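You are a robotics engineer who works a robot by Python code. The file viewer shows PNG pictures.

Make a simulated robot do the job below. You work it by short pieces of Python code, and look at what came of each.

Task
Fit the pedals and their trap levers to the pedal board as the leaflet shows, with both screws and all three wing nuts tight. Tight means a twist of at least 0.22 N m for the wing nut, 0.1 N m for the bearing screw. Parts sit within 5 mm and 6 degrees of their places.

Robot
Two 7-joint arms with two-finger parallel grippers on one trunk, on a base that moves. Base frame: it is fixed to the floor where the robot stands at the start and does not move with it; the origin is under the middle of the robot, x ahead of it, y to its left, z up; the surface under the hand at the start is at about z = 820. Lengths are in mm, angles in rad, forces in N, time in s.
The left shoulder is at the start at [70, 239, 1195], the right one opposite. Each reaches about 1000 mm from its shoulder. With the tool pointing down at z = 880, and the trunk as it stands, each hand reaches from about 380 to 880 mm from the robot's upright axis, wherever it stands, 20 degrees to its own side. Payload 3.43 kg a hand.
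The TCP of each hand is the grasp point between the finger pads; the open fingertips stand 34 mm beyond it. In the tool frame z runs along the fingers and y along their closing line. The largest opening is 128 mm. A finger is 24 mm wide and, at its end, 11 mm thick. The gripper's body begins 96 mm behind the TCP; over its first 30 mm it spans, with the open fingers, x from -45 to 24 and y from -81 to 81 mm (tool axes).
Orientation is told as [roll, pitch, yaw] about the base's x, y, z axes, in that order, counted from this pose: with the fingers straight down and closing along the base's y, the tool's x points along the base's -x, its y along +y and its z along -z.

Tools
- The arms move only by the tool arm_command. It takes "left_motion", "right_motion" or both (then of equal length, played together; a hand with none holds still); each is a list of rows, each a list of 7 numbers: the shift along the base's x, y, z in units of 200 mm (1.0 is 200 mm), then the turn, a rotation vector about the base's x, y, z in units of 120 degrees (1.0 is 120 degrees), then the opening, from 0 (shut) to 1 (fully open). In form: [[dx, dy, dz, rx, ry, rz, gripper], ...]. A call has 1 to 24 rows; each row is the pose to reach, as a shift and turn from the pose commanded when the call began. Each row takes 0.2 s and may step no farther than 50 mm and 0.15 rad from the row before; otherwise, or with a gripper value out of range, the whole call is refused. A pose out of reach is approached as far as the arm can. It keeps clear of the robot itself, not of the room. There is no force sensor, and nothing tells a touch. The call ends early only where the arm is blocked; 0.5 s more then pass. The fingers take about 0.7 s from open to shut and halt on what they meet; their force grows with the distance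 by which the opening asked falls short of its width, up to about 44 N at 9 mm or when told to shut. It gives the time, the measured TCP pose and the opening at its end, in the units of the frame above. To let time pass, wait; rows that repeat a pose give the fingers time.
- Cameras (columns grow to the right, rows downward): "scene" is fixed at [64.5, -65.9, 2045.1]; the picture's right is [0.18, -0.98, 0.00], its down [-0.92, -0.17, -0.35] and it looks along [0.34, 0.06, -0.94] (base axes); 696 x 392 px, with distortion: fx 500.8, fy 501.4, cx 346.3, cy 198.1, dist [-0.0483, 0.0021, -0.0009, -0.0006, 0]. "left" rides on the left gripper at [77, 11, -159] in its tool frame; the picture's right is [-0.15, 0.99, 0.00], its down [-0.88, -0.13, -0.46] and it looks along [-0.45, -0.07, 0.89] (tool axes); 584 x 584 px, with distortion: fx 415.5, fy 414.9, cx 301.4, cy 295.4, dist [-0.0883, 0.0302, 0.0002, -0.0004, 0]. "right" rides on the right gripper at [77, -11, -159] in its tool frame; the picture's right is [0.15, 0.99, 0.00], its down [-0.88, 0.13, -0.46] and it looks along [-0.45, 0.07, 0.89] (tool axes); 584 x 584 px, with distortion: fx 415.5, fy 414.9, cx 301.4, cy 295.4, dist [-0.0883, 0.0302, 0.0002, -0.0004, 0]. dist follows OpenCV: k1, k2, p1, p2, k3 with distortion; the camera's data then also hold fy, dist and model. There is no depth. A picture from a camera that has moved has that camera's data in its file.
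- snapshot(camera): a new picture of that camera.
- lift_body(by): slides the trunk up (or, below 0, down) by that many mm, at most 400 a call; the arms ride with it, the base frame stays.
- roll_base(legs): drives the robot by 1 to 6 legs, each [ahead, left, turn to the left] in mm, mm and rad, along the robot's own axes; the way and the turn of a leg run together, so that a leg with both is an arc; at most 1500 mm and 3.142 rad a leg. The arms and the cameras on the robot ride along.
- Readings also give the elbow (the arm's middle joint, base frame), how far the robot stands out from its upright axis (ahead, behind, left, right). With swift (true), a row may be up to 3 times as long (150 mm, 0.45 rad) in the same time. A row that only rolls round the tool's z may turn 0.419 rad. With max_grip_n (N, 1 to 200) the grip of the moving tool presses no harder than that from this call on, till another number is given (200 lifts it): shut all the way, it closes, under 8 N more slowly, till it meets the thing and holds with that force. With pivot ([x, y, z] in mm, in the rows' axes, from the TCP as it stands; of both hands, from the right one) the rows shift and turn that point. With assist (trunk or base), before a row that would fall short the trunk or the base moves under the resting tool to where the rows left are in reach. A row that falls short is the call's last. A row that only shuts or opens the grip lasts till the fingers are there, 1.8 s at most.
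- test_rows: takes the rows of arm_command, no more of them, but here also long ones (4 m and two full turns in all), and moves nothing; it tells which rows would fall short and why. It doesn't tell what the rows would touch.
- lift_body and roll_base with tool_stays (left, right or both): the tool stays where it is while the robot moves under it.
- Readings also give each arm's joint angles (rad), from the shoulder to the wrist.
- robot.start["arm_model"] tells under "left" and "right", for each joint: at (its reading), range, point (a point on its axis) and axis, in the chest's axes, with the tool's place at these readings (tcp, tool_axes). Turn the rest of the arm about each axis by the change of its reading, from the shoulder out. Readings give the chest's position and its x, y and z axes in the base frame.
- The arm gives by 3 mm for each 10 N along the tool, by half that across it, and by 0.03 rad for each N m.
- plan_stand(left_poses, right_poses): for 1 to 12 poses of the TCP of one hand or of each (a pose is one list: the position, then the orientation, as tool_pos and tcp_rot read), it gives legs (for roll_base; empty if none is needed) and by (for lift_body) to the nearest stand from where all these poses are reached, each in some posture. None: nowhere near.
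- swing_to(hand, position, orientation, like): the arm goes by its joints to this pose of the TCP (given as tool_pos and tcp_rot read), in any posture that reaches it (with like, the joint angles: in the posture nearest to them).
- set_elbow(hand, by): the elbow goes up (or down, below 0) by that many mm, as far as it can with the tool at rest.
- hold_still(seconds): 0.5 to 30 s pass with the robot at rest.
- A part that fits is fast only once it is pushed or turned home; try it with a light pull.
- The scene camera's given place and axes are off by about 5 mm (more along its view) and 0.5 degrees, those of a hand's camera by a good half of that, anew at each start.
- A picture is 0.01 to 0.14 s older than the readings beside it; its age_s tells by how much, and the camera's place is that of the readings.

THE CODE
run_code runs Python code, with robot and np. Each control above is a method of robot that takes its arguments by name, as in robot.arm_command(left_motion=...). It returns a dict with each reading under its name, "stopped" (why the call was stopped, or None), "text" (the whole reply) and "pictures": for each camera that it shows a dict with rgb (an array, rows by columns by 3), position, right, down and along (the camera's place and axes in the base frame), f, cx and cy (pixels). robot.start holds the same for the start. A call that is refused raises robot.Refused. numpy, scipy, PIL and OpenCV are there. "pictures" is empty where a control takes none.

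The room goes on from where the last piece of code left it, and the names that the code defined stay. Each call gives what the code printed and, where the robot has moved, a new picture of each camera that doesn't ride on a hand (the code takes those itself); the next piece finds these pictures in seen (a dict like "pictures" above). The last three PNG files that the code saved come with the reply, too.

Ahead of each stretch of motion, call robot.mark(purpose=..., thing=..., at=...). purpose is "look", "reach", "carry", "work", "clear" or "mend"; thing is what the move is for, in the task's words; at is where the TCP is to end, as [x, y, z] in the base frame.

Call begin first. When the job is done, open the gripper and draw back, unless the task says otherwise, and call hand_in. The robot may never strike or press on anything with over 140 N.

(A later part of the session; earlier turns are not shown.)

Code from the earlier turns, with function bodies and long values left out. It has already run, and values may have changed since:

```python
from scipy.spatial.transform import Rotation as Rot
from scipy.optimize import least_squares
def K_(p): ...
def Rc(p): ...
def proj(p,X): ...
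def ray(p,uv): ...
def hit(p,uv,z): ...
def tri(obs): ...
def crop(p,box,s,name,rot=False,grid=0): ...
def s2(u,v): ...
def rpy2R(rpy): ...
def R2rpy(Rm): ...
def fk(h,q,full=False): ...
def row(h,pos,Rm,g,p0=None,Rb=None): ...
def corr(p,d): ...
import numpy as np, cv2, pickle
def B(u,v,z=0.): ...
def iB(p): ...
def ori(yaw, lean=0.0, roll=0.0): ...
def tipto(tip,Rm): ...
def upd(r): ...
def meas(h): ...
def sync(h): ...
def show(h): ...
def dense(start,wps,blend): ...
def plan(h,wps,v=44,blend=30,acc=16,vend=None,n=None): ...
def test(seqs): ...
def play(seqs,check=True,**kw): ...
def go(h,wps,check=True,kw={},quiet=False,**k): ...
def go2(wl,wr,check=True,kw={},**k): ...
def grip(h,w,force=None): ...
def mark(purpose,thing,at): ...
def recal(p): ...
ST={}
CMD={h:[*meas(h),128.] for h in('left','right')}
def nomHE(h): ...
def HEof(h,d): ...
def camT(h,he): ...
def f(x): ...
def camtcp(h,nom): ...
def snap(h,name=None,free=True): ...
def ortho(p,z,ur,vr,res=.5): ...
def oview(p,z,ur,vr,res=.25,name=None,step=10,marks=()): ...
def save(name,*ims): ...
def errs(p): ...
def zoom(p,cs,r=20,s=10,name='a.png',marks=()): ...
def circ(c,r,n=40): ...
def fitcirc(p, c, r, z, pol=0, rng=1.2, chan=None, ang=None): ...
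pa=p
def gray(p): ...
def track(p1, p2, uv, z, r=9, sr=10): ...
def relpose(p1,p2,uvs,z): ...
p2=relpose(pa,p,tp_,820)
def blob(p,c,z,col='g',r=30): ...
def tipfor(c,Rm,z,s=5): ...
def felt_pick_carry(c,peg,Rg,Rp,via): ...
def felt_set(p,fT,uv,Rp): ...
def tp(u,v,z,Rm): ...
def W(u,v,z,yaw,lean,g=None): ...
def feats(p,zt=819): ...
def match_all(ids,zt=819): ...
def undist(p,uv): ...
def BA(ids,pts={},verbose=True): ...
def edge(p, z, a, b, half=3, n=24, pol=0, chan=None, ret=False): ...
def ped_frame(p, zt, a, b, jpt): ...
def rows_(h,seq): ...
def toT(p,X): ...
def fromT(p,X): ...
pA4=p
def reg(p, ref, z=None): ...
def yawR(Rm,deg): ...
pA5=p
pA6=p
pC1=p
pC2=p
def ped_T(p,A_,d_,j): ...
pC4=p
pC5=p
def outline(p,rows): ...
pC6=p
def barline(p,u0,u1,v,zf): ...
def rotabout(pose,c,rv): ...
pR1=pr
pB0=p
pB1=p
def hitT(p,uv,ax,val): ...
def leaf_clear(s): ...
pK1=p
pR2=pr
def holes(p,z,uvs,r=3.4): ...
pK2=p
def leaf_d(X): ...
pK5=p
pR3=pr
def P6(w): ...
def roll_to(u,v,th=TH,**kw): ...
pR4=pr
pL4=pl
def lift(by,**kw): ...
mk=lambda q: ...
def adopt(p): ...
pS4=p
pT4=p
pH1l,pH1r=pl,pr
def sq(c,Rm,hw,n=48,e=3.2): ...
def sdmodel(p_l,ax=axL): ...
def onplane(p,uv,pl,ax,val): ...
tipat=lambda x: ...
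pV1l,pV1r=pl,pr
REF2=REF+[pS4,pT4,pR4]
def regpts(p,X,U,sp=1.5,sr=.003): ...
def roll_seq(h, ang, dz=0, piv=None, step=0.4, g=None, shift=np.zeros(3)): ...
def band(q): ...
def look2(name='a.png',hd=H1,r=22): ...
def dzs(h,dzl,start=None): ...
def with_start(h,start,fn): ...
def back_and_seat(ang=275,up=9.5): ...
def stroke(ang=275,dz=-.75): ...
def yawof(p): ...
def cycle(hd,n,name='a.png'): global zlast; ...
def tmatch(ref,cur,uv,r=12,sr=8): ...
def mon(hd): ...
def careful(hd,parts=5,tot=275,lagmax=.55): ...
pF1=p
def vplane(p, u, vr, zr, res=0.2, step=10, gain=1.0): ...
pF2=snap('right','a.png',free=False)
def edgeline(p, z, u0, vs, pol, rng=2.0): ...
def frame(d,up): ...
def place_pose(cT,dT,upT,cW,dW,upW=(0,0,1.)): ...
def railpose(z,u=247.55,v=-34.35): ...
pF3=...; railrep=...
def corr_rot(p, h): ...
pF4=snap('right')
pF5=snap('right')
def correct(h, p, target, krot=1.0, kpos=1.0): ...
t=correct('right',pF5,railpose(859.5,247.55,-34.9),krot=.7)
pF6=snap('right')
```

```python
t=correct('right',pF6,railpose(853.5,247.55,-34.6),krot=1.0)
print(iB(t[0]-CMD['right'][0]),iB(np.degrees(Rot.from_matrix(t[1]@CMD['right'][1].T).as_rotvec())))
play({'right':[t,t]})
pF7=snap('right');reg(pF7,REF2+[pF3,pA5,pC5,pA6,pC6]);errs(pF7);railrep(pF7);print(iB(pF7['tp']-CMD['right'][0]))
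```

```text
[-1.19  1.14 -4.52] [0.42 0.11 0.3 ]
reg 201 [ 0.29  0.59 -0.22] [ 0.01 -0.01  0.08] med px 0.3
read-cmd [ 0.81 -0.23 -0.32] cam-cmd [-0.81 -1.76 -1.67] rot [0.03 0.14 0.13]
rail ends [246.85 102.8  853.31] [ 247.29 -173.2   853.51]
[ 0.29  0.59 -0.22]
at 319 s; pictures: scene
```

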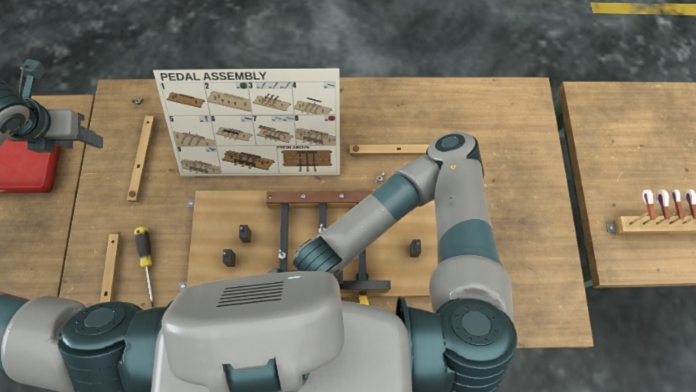

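```python
t=correct('right',pF7,railpose(852.5,247.55,-34.6),krot=.7)
s=[t]+dzs('right',[-3,-7],start=t)
play({'right':s})
pF8=snap('right');reg(pF8,REF2+[pF3,pA5,pC5,pA6,pC6]);errs(pF8);railrep(pF8);print(iB(pF8['tp']-CMD['right'][0]))
```

```text
reg 177 [0.61 0.91 0.36] [ 0.01 -0.   -0.01] med px 0.34
read-cmd [-0.53 -0.55  1.45] cam-cmd [-1.42 -0.37  0.27] rot [-0.62  0.13 -0.24]
rail ends [248.29 102.58 845.04] [ 246.16 -173.39  848.26]
[0.61 0.91 0.36]
at 320 s; pictures: scene
```

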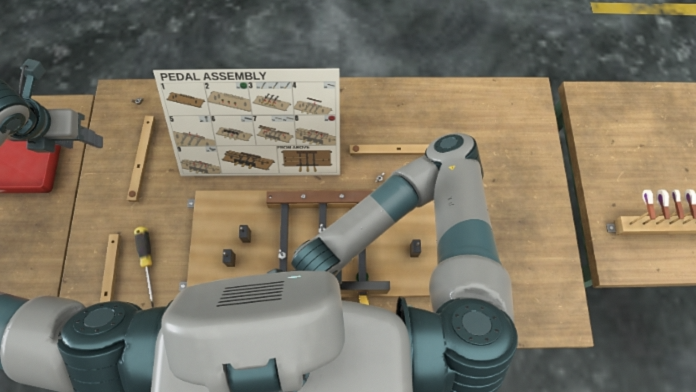

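```python
def railfit(p):
    q=dict(pF2);q['rgb']=p['rgb']
    vs=np.array([-155,-160,-165,-178,-182,-186,-190,-270,-280,-290,-297])
    def sub(u0):
        out=[]
        for v in vs:
            us=np.linspace(u0-1.5,u0+1.5,61);X=np.array([[B(u,v+d,877.5) for u in us] for d in np.linspace(-2.5,2.5,11)]).reshape(-1,3)
            uv=proj(q,X).reshape(11,61,2).astype('f4');sm=cv2.remap(q['rgb'].astype('f4'),uv[...,0],uv[...,1],cv2.INTER_CUBIC).mean((0,2))
            k=np.argmin(sm);k=np.clip(k,5,55);c=np.polyfit(us[k-5:k+6]-u0,sm[k-5:k+6],2);out.append(u0-c[1]/2/c[0])
        return np.array(out)
    a=sub(809);b=sub(828);return (b-a)[:7].mean(),(b-a)[7:].mean(),(a+b)[:7].mean()/2,(a+b)[7:].mean()/2
for n in ['pF2','pF3','pF4','pF5','pF6','pF7','pF8']: print(n,np.round(railfit(globals()[n]),2))
save('b.png',*[zoom(q,[(308,45)],r=44,s=6,name=None)[0] for q in (pF2,pF7,pF8)])
save('a.png',cv2.resize(pF8['rgb'][:420],None,fx=2,fy=2,interpolation=cv2.INTER_CUBIC))
```

```text
pF2 [ 19.02  19.06 818.57 818.5 ]
pF3 [ 19.    18.1  818.56 819.3 ]
pF4 [ 19.31  17.69 818.65 819.44]
pF5 [ 19.31  17.88 818.68 819.3 ]
pF6 [ 19.28  18.03 818.7  819.27]
pF7 [ 19.36  17.93 818.67 819.31]
pF8 [ 19.25  17.53 818.73 819.1 ]
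at 320 s; pictures: b.png, a.png
```

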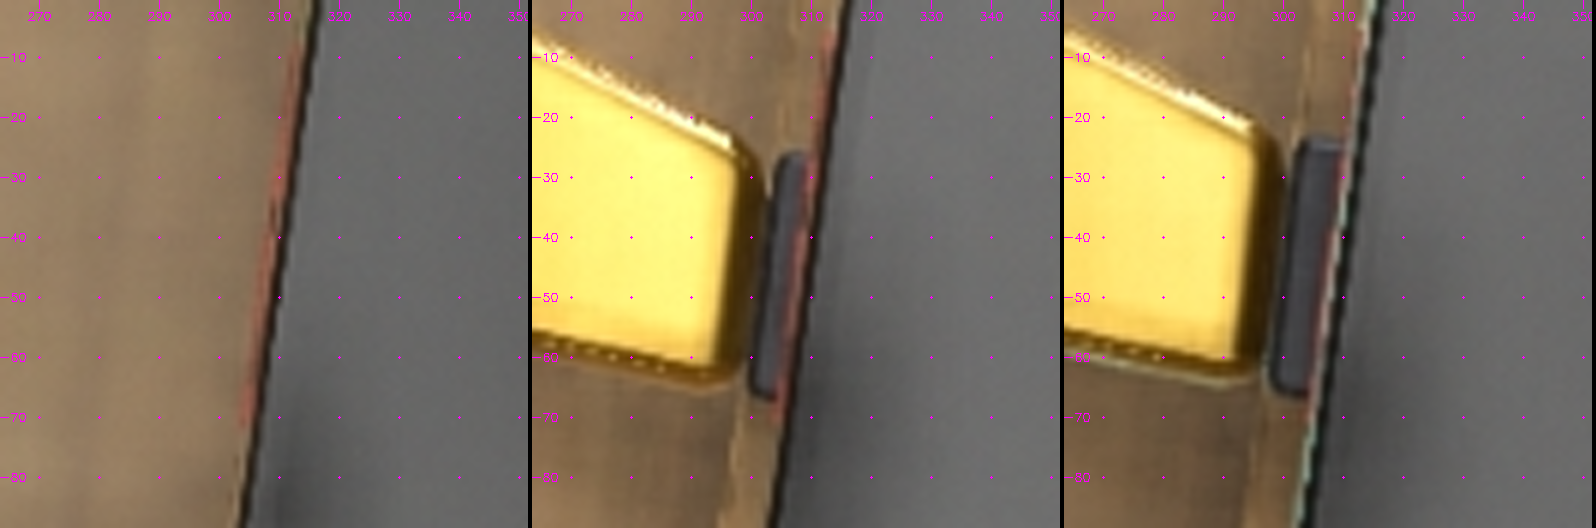

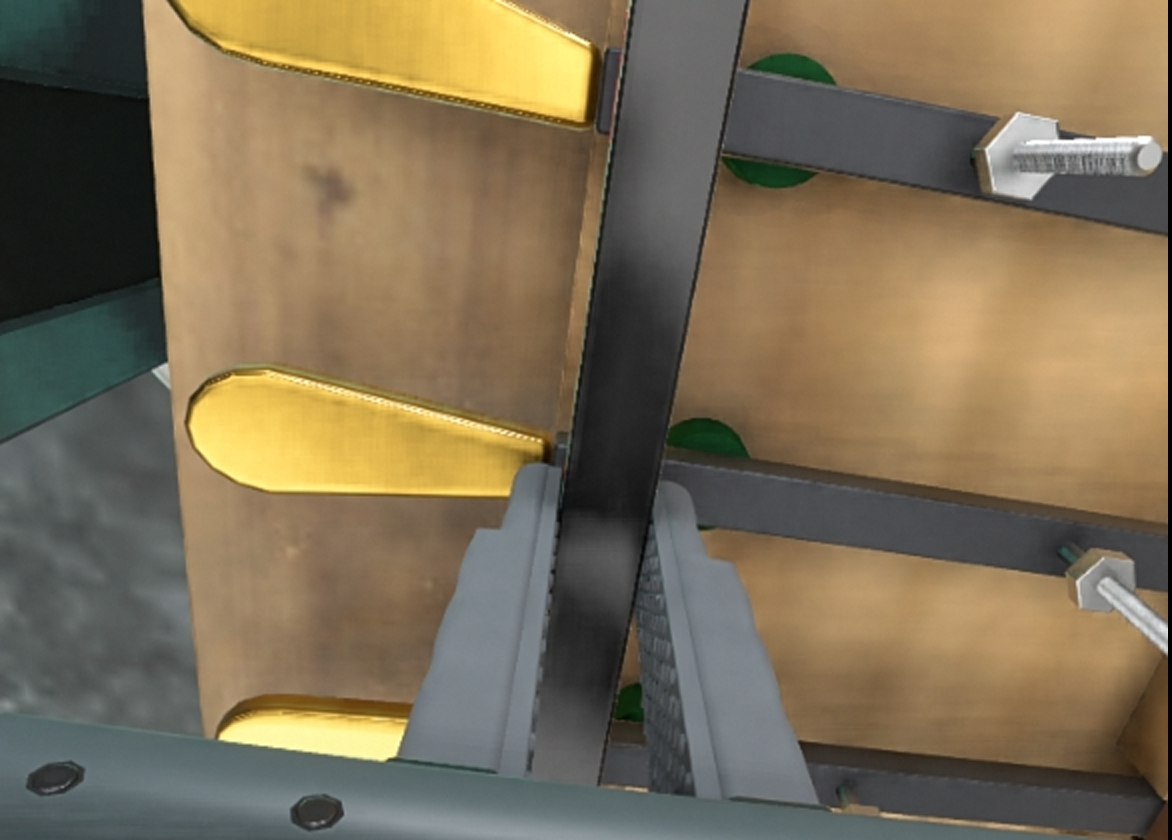

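```python
mark('work','front rail',railpose(834)[0])
t=[CMD['right'][0]+B(0.2,-0.5,0),CMD['right'][1],CMD['right'][2]]
play({'right':dzs('right',[-4,-9,-13,-15.5,-15.5],start=t)})
pF9=snap('right',free=False);reg(pF9,REF2+[pF3,pA5,pC5,pA6,pC6]);errs(pF9);railrep(pF9);print(iB(pF9['tp']-CMD['right'][0]),np.round(railfit(pF9),2))
save('a.png',cv2.resize(pF9['rgb'][:420],None,fx=2,fy=2,interpolation=cv2.INTER_CUBIC))
save('b.png',oview(pF9,896,(220,300),(-100,100),res=.15))
```

```text
reg 212 [ 0.5   1.09 -0.24] [ 0.01 -0.02  0.01] med px 0.46
read-cmd [0.13 0.83 2.68] cam-cmd [0.19 1.75 3.08] rot [-1.03  0.2  -0.18]
rail ends [248.3  103.03 830.84] [ 246.49 -172.92  836.03]
[0.66 2.38 2.64] [ 19.26  17.55 818.67 819.14]
at 321 s; pictures: scene, a.png, b.png
```

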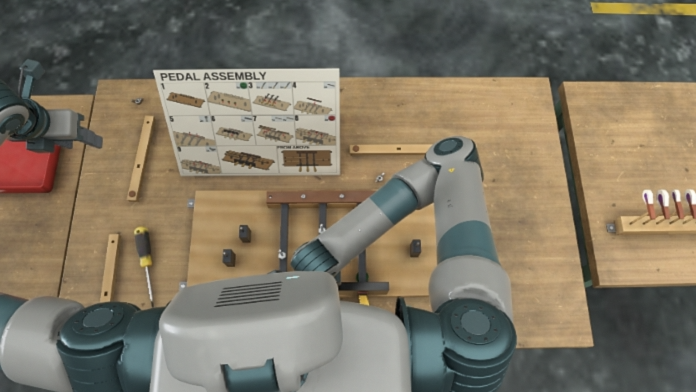

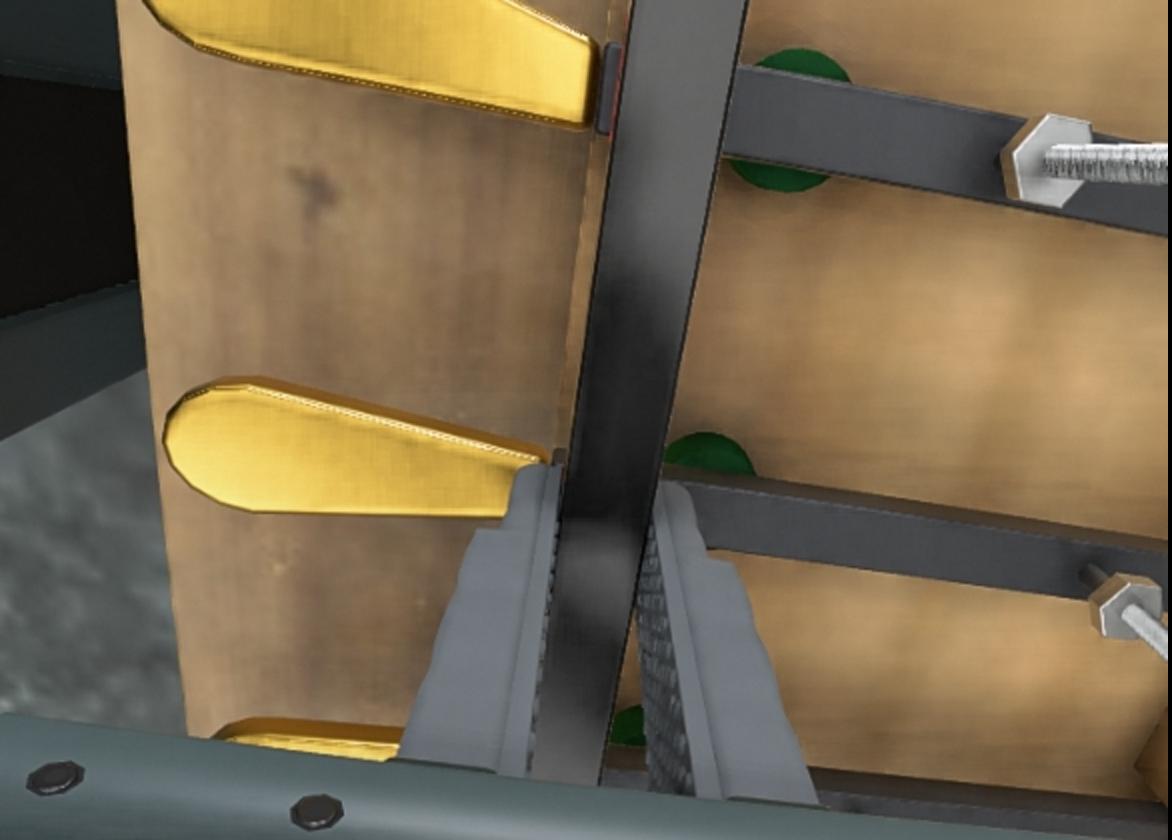

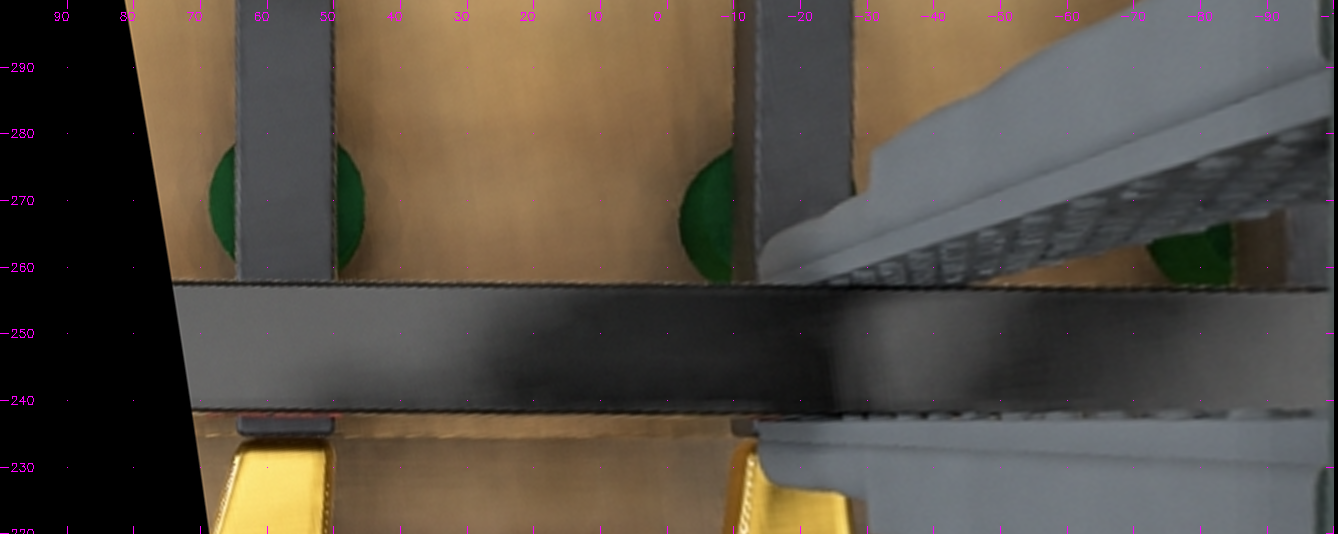

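```python
save('a.png',oview(pC1,834,(600,645),(-450,-215),res=.15,step=5))
save('b.png',*[oview(q,915,(305,405),(135,210),res=.2,step=5) for q in (pa,pA4,pA5,pL4)])
save('c.png',*[oview(q,915,(315,375),(-290,-230),res=.2,step=5) for q in (pC4,pC5,pR1,pR2,pR3,pR4)])
```

```text
at 321 s; pictures: a.png, b.png, c.png
```

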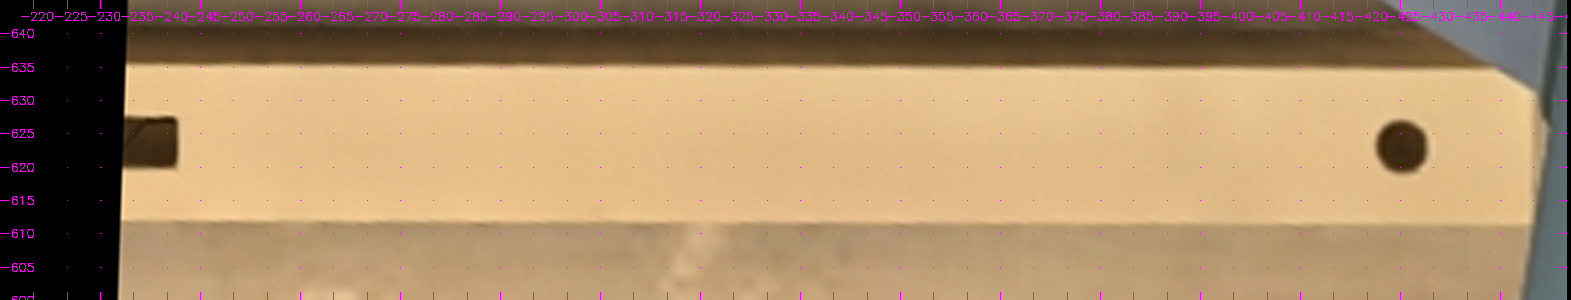

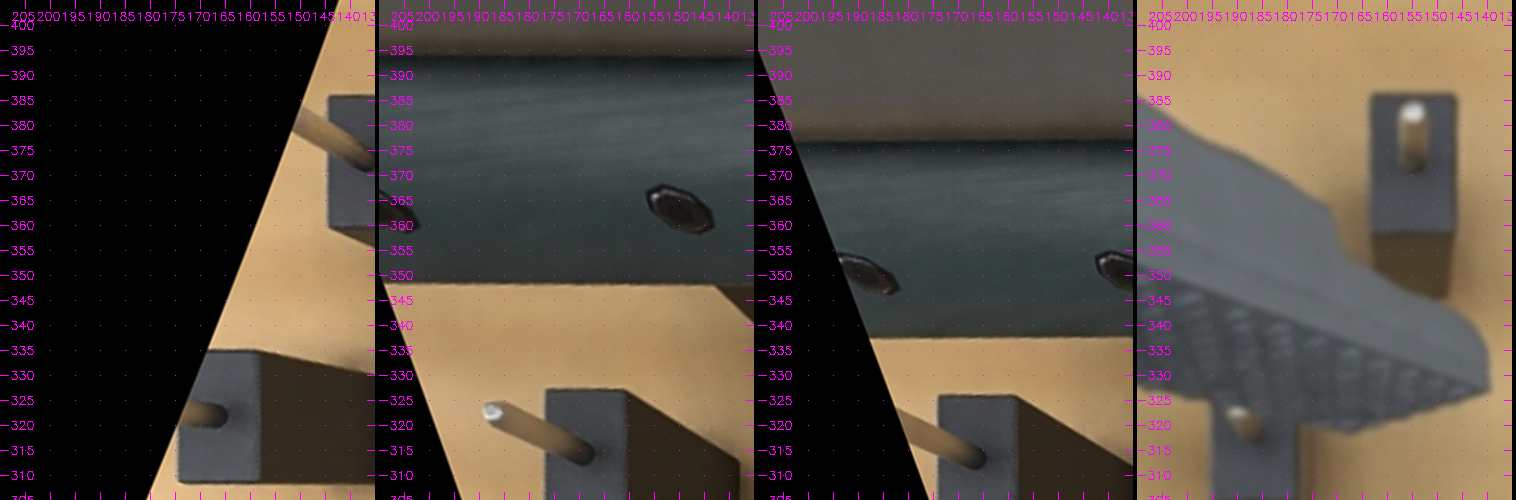

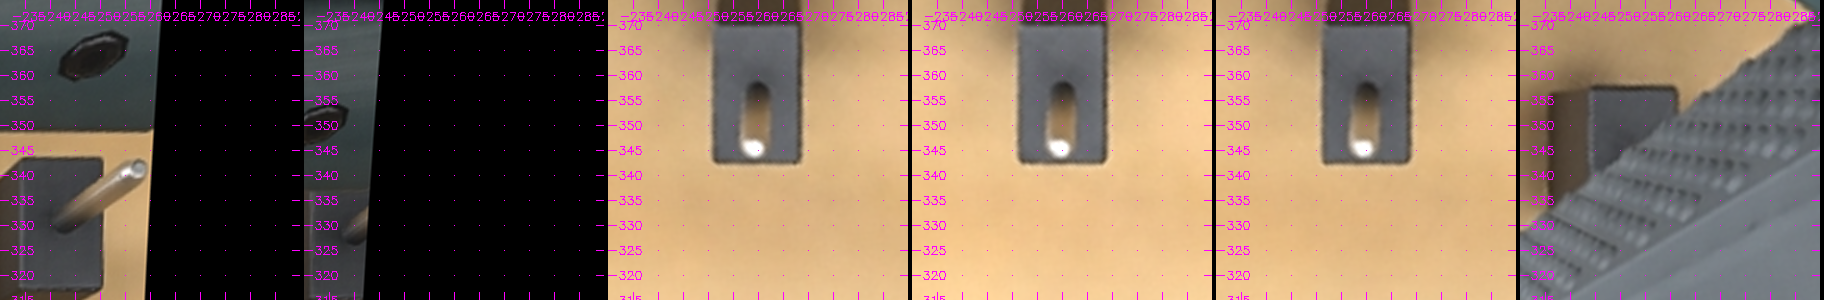

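```python
def triB(obs,z):
    X,e=tri([(q,proj(q,B(u,v,z))[0]) for q,u,v in obs]);print(iB(X),e);return X
PINR=triB([(pC4,341.3,-257.0),(pR3,345.6,-259.3),(pR1,345.6,-259.2)],915)
PINN=triB([(pA4,322.7,187.4),(pL4,322.7,190.0)],915)
save('a.png',*[oview(q,886,(360,410),(130,180),res=.2,step=5) for q in (pa,p2,pL4,pV1r,pS4,pV1l)])
rods={'L':(324,60),'M':(384.4,-34.5),'R':(343.5,-129.7)}
rows=[]
for k,(u,v) in rods.items():
    rows.append(np.hstack([oview(q,929.5,(u-12,u+12),(v-12,v+12),res=.1,step=5) for q in (pF3,pF7,pR4,pS4,pT4,pK5,pV1r,pH1r)]))
save('b.png',np.vstack(rows))
```

```text
[ 343.52 -259.34  910.85] [0.47, 0.21, 0.27]
[323.75 190.36 911.45] [0.32, 0.32]
at 321 s; pictures: a.png, b.png
```

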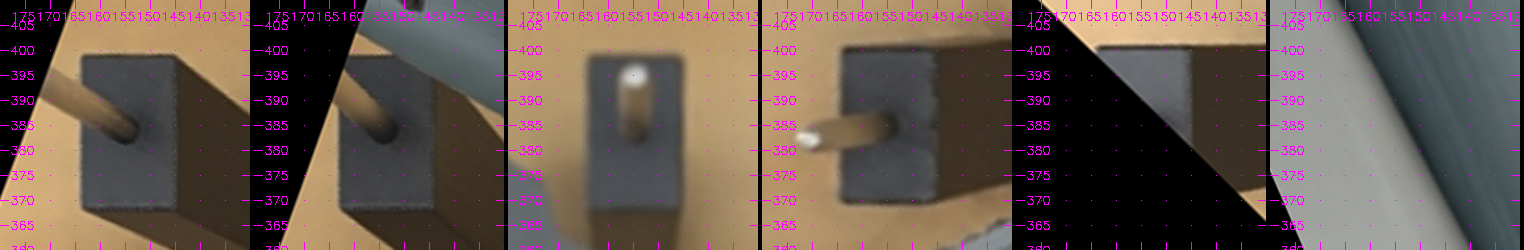

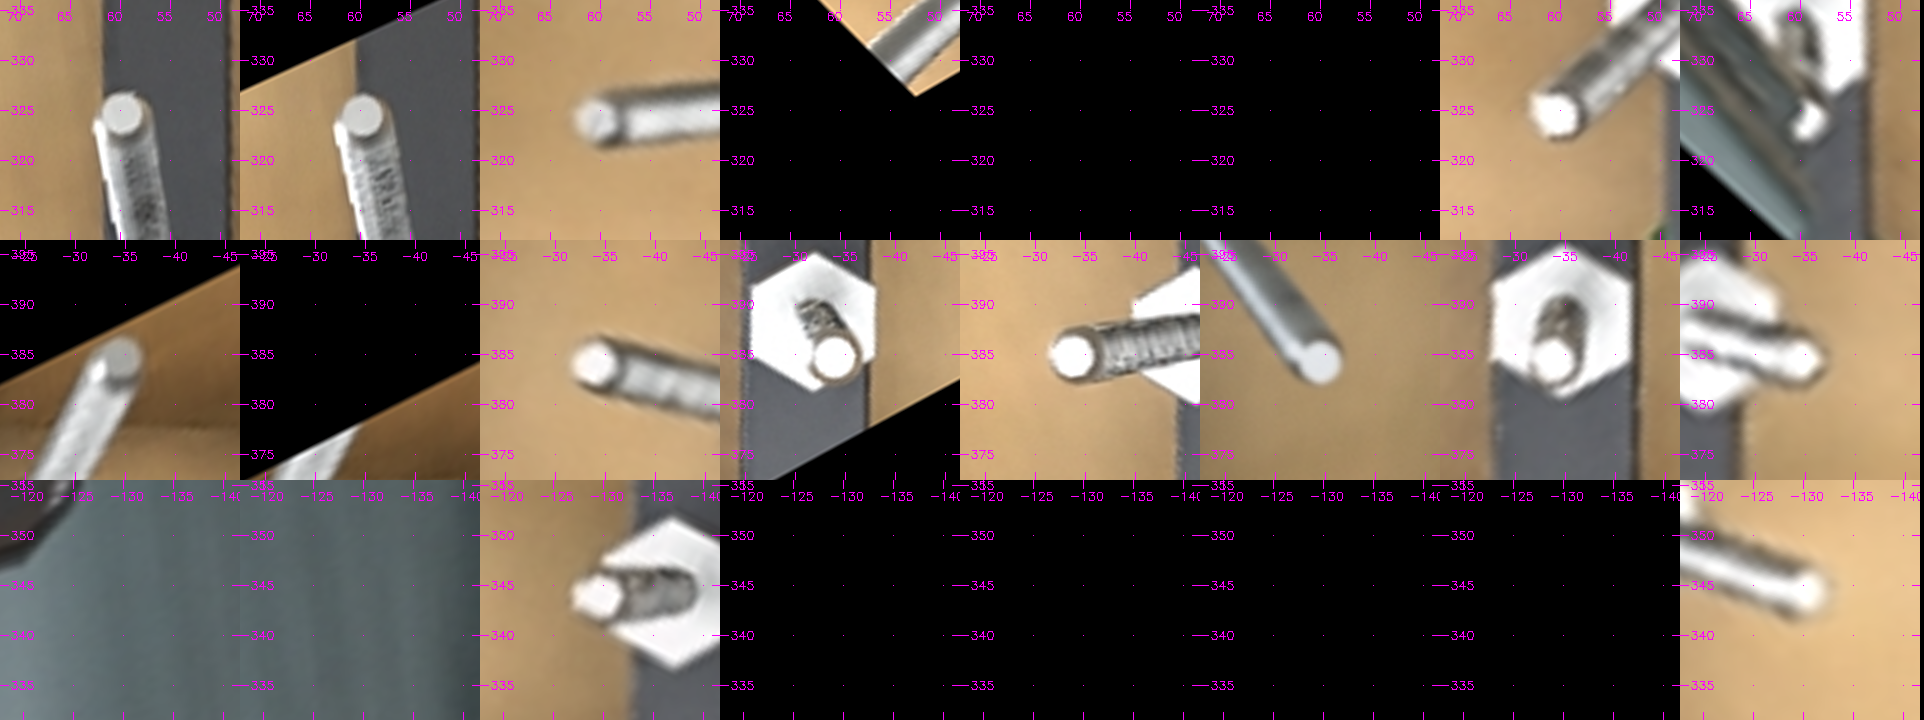

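```python
ROD={'L':B(324.4,60.2,929.5),'M':B(384.5,-34.3,929.5),'R':B(344.1,-129.6,929.5)}
PIN={'L':B(323.9,190.2,911),'M':B(384.2,154.6,911),'R':B(343.7,-259.4,911)}
def tl(h,wps):
    s=[[w[0],w[1],CMD[h][2] if w[2] is None else w[2]] for w in wps];return test({h:s})
print(tl('right',[W(250,-34,905,-90,0,44),W(288,-34,950,-90,0),W(450,-200,970,-90,10),W(623,-370,880,-90,18),W(623,-372,822,-90,18),W(623,-372,900,-90,18),W(480,-200,960,-90,18),W(384,18,950,-90,18),W(384,18,892,-90,18)]))
for ln in (0,-12):
    print(ln,tl('left',[W(290,490,900,180,ln,44),W(290,490,820,180,ln),W(290,490,900,180,ln),W(310,350,950,135,ln),W(324,140,945,90,ln),W(324,140,890,90,ln)]))
for ln in (0,15):
    print('A',ln,tl('left',[W(660,447,900,180,ln,44),W(660,447,820,180,ln),W(600,447,900,180,ln),W(420,300,970,225,ln),W(344,-210,950,270,ln),W(344,-210,890,270,ln)]))
show('left');print(ST['chest position'])
```

```text
every row is in reach
0 left hand would fall short: row 4, 5, 6 (row 4: joint 4 at its end (1 is at the shoulder); short by 41.0 mm and 0.227 rad; another posture of the arm reaches the last pose; with assist the robot looks for a place from which the rows are in reach)
-12 left hand would fall short: row 5 (row 5: joint 4 at its end (1 is at the shoulder); short by 201.0 mm and 0.75 rad; another posture of the arm reaches the last pose; with assist the robot looks for a place from which the rows are in reach)
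A 0 left hand would fall short: row 5, 6 (row 5: joint 6, 7 at its end (1 is at the shoulder); short by 227.0 mm and 0.349 rad; the last pose is in reach with the trunk moved by -300.0 mm; with assist the robot looks for a place from which the rows are in reach)
A 15 left hand would fall short: row 5, 6 (row 5: joint 6, 7 at its end (1 is at the shoulder); short by 318.0 mm and 0.489 rad; the last pose is in reach with the trunk moved by -300.0 mm; with assist the robot looks for a place from which the rows are in reach)
left tcp [ 403.6  524.8 1163.2] tipB [ 503.17  440.24 1130.35] err [-0.8  1.3  0. ] [-0.   -0.    0.11] w 50.1 q [ 0.8   1.35 -0.57  2.21 -1.74  1.67  0.75] elb [56.2, 665.8, 1298.8] t 321.2
[13.6, -5.4, 1357.4]
at 321 s; pictures: scene
```

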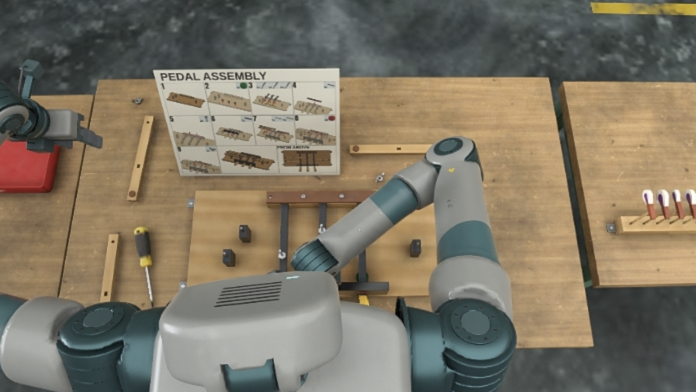

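```python
import types
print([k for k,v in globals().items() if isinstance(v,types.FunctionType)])
am=robot.start['arm_model']
for h in('left','right'):
    print(h,type(am[h]),am[h] if not isinstance(am[h],dict) else {k:v for k,v in am[h].items()})
print(ST['chest axes'])
```

```text
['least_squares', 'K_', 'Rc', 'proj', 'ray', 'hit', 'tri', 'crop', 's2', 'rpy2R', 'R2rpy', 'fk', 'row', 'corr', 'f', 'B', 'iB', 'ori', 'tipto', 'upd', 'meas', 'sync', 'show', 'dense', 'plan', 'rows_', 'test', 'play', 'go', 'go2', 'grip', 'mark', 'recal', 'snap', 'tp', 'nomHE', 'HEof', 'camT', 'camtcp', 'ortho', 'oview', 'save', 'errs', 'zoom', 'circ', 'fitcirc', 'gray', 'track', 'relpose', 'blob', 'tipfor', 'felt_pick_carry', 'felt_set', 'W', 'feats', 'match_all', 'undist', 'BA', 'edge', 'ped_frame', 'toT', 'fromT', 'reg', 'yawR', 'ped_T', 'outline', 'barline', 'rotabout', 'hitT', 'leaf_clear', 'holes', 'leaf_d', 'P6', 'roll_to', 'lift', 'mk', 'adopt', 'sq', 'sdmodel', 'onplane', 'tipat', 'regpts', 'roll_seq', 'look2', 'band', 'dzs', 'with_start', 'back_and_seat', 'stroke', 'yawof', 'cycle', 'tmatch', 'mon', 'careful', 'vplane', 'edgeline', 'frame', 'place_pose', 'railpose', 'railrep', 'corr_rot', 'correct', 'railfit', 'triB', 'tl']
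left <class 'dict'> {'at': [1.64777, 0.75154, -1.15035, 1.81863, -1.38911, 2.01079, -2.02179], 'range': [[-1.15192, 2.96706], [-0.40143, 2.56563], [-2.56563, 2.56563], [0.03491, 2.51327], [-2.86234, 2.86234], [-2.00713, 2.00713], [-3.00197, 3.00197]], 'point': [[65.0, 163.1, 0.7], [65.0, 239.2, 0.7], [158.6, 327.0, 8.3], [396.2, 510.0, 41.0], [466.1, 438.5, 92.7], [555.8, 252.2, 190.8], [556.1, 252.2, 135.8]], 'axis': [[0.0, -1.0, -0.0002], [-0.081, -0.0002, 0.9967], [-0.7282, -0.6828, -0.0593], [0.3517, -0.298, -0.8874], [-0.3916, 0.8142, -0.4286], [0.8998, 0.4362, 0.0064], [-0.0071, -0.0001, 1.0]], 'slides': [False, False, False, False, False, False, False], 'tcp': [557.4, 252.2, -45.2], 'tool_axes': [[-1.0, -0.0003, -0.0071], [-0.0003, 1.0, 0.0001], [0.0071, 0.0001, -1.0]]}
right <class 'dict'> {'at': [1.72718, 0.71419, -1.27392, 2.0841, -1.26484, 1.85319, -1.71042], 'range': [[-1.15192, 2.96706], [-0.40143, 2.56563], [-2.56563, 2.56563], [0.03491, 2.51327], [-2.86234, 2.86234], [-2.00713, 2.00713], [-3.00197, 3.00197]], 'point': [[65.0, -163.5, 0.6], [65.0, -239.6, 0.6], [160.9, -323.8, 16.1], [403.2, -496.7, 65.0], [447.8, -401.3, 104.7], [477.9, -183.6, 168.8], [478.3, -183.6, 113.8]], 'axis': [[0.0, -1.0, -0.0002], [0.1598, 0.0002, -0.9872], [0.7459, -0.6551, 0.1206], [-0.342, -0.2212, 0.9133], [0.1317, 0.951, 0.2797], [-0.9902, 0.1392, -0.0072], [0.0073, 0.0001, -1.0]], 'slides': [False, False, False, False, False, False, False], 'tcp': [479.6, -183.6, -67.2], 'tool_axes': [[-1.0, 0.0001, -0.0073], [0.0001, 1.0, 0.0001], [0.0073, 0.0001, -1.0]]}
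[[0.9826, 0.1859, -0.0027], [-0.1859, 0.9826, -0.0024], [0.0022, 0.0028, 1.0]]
at 321 s; pictures: none, as the robot has not moved
```

```python
def FK(h,q,chest=None):
    m=am[h];P=np.array(m['point']);A=np.array(m['axis']);A=A/np.linalg.norm(A,axis=1)[:,None]
    Rm=np.eye(3);t=np.zeros(3);pts=[]
    for i in range(7):
        pts.append(Rm@P[i]+t)
        Q=Rot.from_rotvec(A[i]*(q[i]-m['at'][i])).as_matrix();t=t+Rm@(P[i]-Q@P[i]);Rm=Rm@Q
    C=np.array(ST['chest axes']).T;c=np.array(ST['chest position']) if chest is None else chest
    return c+C@(Rm@np.array(m['tcp'])+t),C@Rm@np.array(m['tool_axes']).T,c+np.array(pts)@C.T
def IK(h,pose,q0,chest=None,wq=3.):
    lo,hi=np.array(am[h]['range']).T;q0=np.clip(q0,lo+.021,hi-.021)
    def f(q):
        p_,R_,_=FK(h,q,chest);return np.r_[p_-pose[0],300*Rot.from_matrix(R_@pose[1].T).as_rotvec(),wq*(q-q0)*.3]
    so=least_squares(f,q0,bounds=(lo+.02,hi-.02));return so.x,np.linalg.norm(so.fun[:6])
def trace(h,wps,dchest=(0,0,0),q=None,n=5,start=None):
    q=np.array(ST[h+'_joint angles']) if q is None else q;ch=np.array(ST['chest position'])+B(*dchest)
    p0,R0,_=FK(h,q,ch)
    for w in wps:
        rv=Rot.from_matrix(w[1]@R0.T).as_rotvec();em=0
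        for a in np.linspace(0,1,n+1)[1:]:
            q,e=IK(h,[p0+(w[0]-p0)*a,Rot.from_rotvec(rv*a).as_matrix()@R0],q,ch);em=max(em,e)
        p0,R0=w[0],w[1];print('  ',iB(w[0]+w[1][:,2]*34).round(0),'q',q.round(2),'err',round(em,1),'elb',iB(FK(h,q,ch)[2][3]).round(0))
    return q
for h in('left','right'):
    p_,R_,pts=FK(h,ST[h+'_joint angles']);print(p_-ST[h+'_tool_pos'],np.degrees(Rot.from_matrix(R_@CMD[h][1].T).as_rotvec()),pts[3],ST[h+'_elbow'])
for dz in(0,80):
  print('B cam hole side',dz);trace('left',[W(290,490,900,180,0,44),W(290,490,820,180,0),W(290,490,900,180,0),W(340,350,950,135,0),W(324,140,945,90,0),W(324,140,890,90,0)],(0,0,dz))
print('B cam pad side');trace('left',[W(400,490,950,90,18,44),W(320,490,900,0,18,44),W(320,490,822,0,18),W(320,490,900,0,18),W(340,350,950,-45,18),W(324,110,945,-90,18),W(324,110,890,-90,18)])
print('A');trace('left',[W(630,447,900,180,0,44),W(630,447,820,180,0),W(600,447,900,180,0),W(420,300,970,225,0),W(344,-210,950,270,0),W(344,-210,890,270,0)])
```

```text
[-4.2  -1.73  4.27] [ 0.02 -0.21  0.16] [  54.1   666.84 1298.22] [56.2, 665.8, 1298.8]
[-1.57 -1.1   2.05] [-1.1  -0.24 -0.22] [ 488.49 -220.12 1134.2 ] [488.7, -220.1, 1133.0]
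B cam hole side 0
   [290. 490. 900.] q [ 0.33  1.68 -1.09  2.29 -2.05  0.95  0.8 ] err 0.0 elb [  86.  660. 1379.]
   [290. 490. 820.] q [ 0.27  1.53 -1.16  2.15 -2.2   0.89  0.84] err 0.0 elb [ 103.  658. 1316.]
   [290. 490. 900.] q [ 0.33  1.68 -1.09  2.29 -2.05  0.95  0.8 ] err 0.0 elb [  86.  660. 1379.]
   [340. 350. 950.] q [ 0.57  1.31 -0.98  2.49 -2.01  1.52  0.33] err 0.0 elb [ 166.  638. 1252.]
   [324. 140. 945.] q [ 0.73  0.61 -1.2   2.49 -2.1   1.99  0.08] err 23.2 elb [ 334.  451. 1091.]
   [324. 140. 890.] q [ 0.59  0.64 -1.21  2.46 -2.31  1.93 -0.04] err 11.0 elb [ 288.  462. 1062.]
B cam hole side 80
   [290. 490. 900.] q [ 0.21  1.53 -1.1   2.15 -2.2   0.9   0.83] err 0.0 elb [ 102.  658. 1395.]
   [290. 490. 820.] q [ 0.17  1.38 -1.14  1.97 -2.29  0.84  0.82] err 0.0 elb [ 110.  646. 1330.]
   [290. 490. 900.] q [ 0.21  1.53 -1.1   2.15 -2.2   0.9   0.83] err 0.0 elb [ 102.  658. 1395.]
   [340. 350. 950.] q [ 0.46  1.25 -1.08  2.36 -2.2   1.4   0.3 ] err 0.0 elb [ 164.  628. 1298.]
   [324. 140. 945.] q [ 0.65  0.67 -1.35  2.41 -2.34  1.8  -0.01] err 0.0 elb [ 299.  473. 1159.]
   [324. 140. 890.] q [ 0.59  0.68 -1.41  2.3  -2.45  1.69 -0.07] err 0.0 elb [ 279.  475. 1146.]
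B cam pad side
   [400. 490. 950.] q [ 0.46  1.58 -0.91  1.93 -1.39  1.06 -1.33] err 0.0 elb [ 105.  660. 1347.]
   [320. 490. 900.] q [ 0.48  1.42 -0.97  2.04 -1.74  1.47 -2.55] err 0.0 elb [ 135.  651. 1286.]
   [320. 490. 822.] q [ 0.41  1.32 -1.03  1.91 -1.85  1.37 -2.58] err 0.0 elb [ 147.  639. 1241.]
   [320. 490. 900.] q [ 0.48  1.42 -0.97  2.04 -1.74  1.47 -2.55] err 0.0 elb [ 135.  651. 1286.]
   [340. 350. 950.] q [ 0.72  1.06 -1.06  2.37 -1.9   1.95 -2.72] err 0.0 elb [ 244.  591. 1191.]
   [324. 110. 945.] q [ 1.11  0.33 -1.68  2.38 -1.9   1.99 -2.63] err 0.0 elb [ 449.  339. 1170.]
   [324. 110. 890.] q [ 1.05  0.35 -1.77  2.29 -2.05  1.92 -2.71] err 0.0 elb [ 433.  347. 1145.]
A
   [630. 447. 900.] q [ 0.82  0.88 -0.84  1.44 -2.03  1.61  0.38] err 0.0 elb [ 306.  545. 1173.]
   [630. 447. 820.] q [ 0.75  0.82 -0.87  1.3  -2.09  1.46  0.32] err 0.0 elb [ 305.  525. 1142.]
   [600. 447. 900.] q [ 0.76  0.94 -0.83  1.55 -2.02  1.6   0.43] err 0.0 elb [ 282.  562. 1175.]
   [420. 300. 970.] q [ 0.57  0.97 -0.72  2.34 -1.97  1.88  1.86] err 0.0 elb [ 240.  572. 1151.]
   [ 344. -210.  950.] q [ 0.65 -0.23 -1.2   1.73 -2.5   1.99  2.98] err 64.9 elb [ 334.  105. 1037.]
   [ 344. -210.  890.] q [ 0.55 -0.22 -1.23  1.69 -2.63  1.99  2.98] err 58.4 elb [ 302.  105. 1013.]
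at 321 s; pictures: none, as the robot has not moved
```

```python
mark('clear','front rail',CMD['right'][0]+[0,0,85])
t=[CMD['right'][0]+[0,0,3],CMD['right'][1],40]
play({'right':[[CMD['right'][0]+[0,0,1],CMD['right'][1],40],t]})
lift(85)
pF10=snap('right','a.png');reg(pF10,REF2+[pF3,pA5,pC5,pA6,pC6]);errs(pF10)
save('b.png',oview(pF10,895.5,(215,285),(-200,130),res=.2))
vs=np.array([110,100,90,75,30,10,-90,-110,-150,-170])
print(edgeline(pF10,895.5,238,vs,0,1.5),edgeline(pF10,895.5,257,vs,0,1.5))
```

```text
[13.0, -4.3, 1441.7] None
reg 164 [-0.07  0.52 -0.12] [0.03 0.   0.01] med px 0.26
read-cmd [0. 0. 0.] cam-cmd [-1.47 -0.43 -0.72] rot [ 0.02  0.01 -0.07]
[236.5  236.5  236.5  238.75 238.53 238.75 237.7  237.25 237.32 237.62] [255.5  255.5  258.5  257.68 257.45 257.23 256.62 256.7  256.25 255.88]
at 324 s; pictures: scene, a.png, b.png
```

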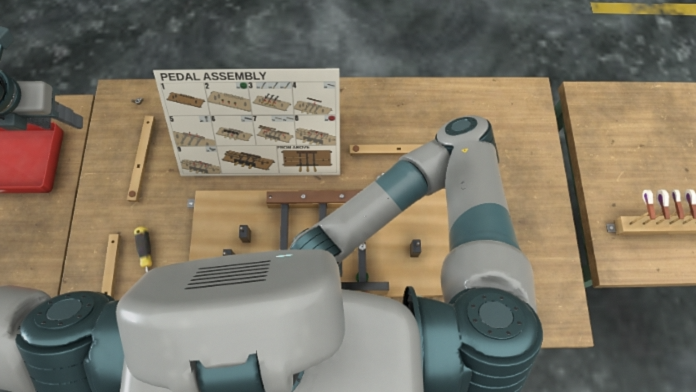

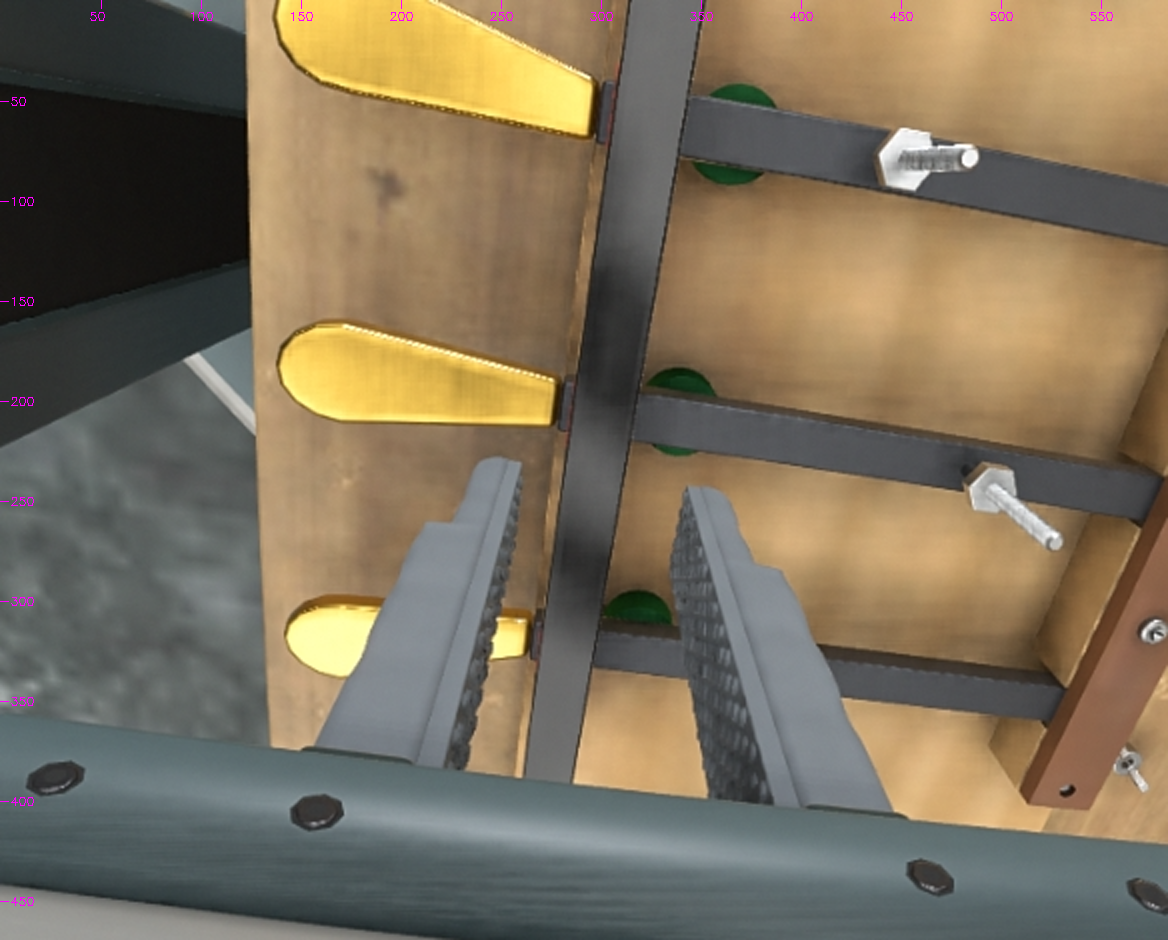

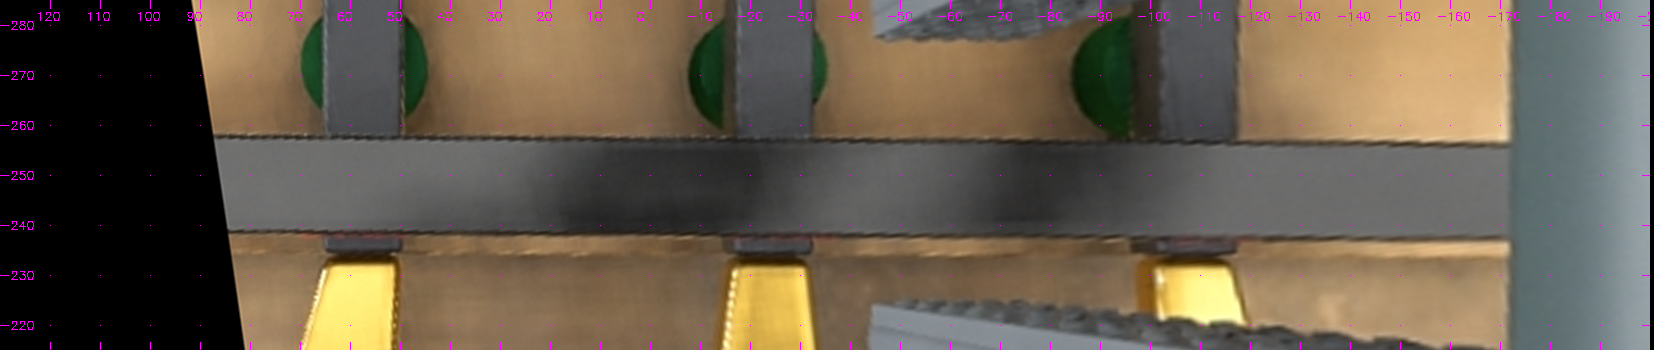

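```python
print(iB(CMD['right'][0]),iB(CMD['left'][0]))
mark('reach','trap levers',W(623.2,-374,822,-90,18)[0])
wr=[W(330,-90,975,-90,4,44),W(560,-320,940,-90,15,46),W(623.2,-374,868,-90,18,46)]
wl=[W(560,447,1050,178,6,48),W(631,449.3,900,175.8,0,46),W(631,449.3,862,175.8,0,46)]
print(leaf_clear(plan('left',wl)))
go2(wl,wr)
pG1=snap('right','a.png');reg(pG1,REF2+[pC1,pC2,pF1]);errs(pG1)
pJ1=snap('left','b.png');reg(pJ1,REF2+[pK1,pK2,pB0,pB1]);errs(pJ1)
```

```text
[247.27 -35.98 988.76] [ 493.31  439.41 1250.  ]
27.761351470799685
left tcp [536.  557.3 895.5] tipB [630.43 447.53 861.5 ] err [-0.13 -1.8  -0.5 ] [-0.08  0.16  0.19] w 45.6 q [ 0.72  0.79 -0.9   1.23 -2.1   1.39  0.22] elb [202.2, 564.3, 1211.0] t 327.8
right tcp [ 684.7 -262.5  900.3] tipB [ 623.9  -374.96  868.01] err [ 0.72 -0.97 -0.04] [ 0.28 -0.28  0.08] w 45.4 q [ 1.15  0.87 -1.77  1.27 -1.33  0.88 -1.33] elb [449.0, -481.1, 1314.1] t 327.8
reg 224 [-0.25 -0.51  0.27] [ 0.09 -0.05 -0.04] med px 0.31
read-cmd [ 0.53 -1.09 -0.04] cam-cmd [-1.04 -1.72 -0.42] rot [ 0.24 -0.37  0.01]
reg 87 [ 1.32  0.55 -1.37] [-0.08  0.05  0.15] med px 0.83
read-cmd [-0.47 -1.74 -0.5 ] cam-cmd [ 0.77 -2.88 -0.21] rot [-0.14  0.26  0.38]
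at 328 s; pictures: scene, a.png, b.png
```

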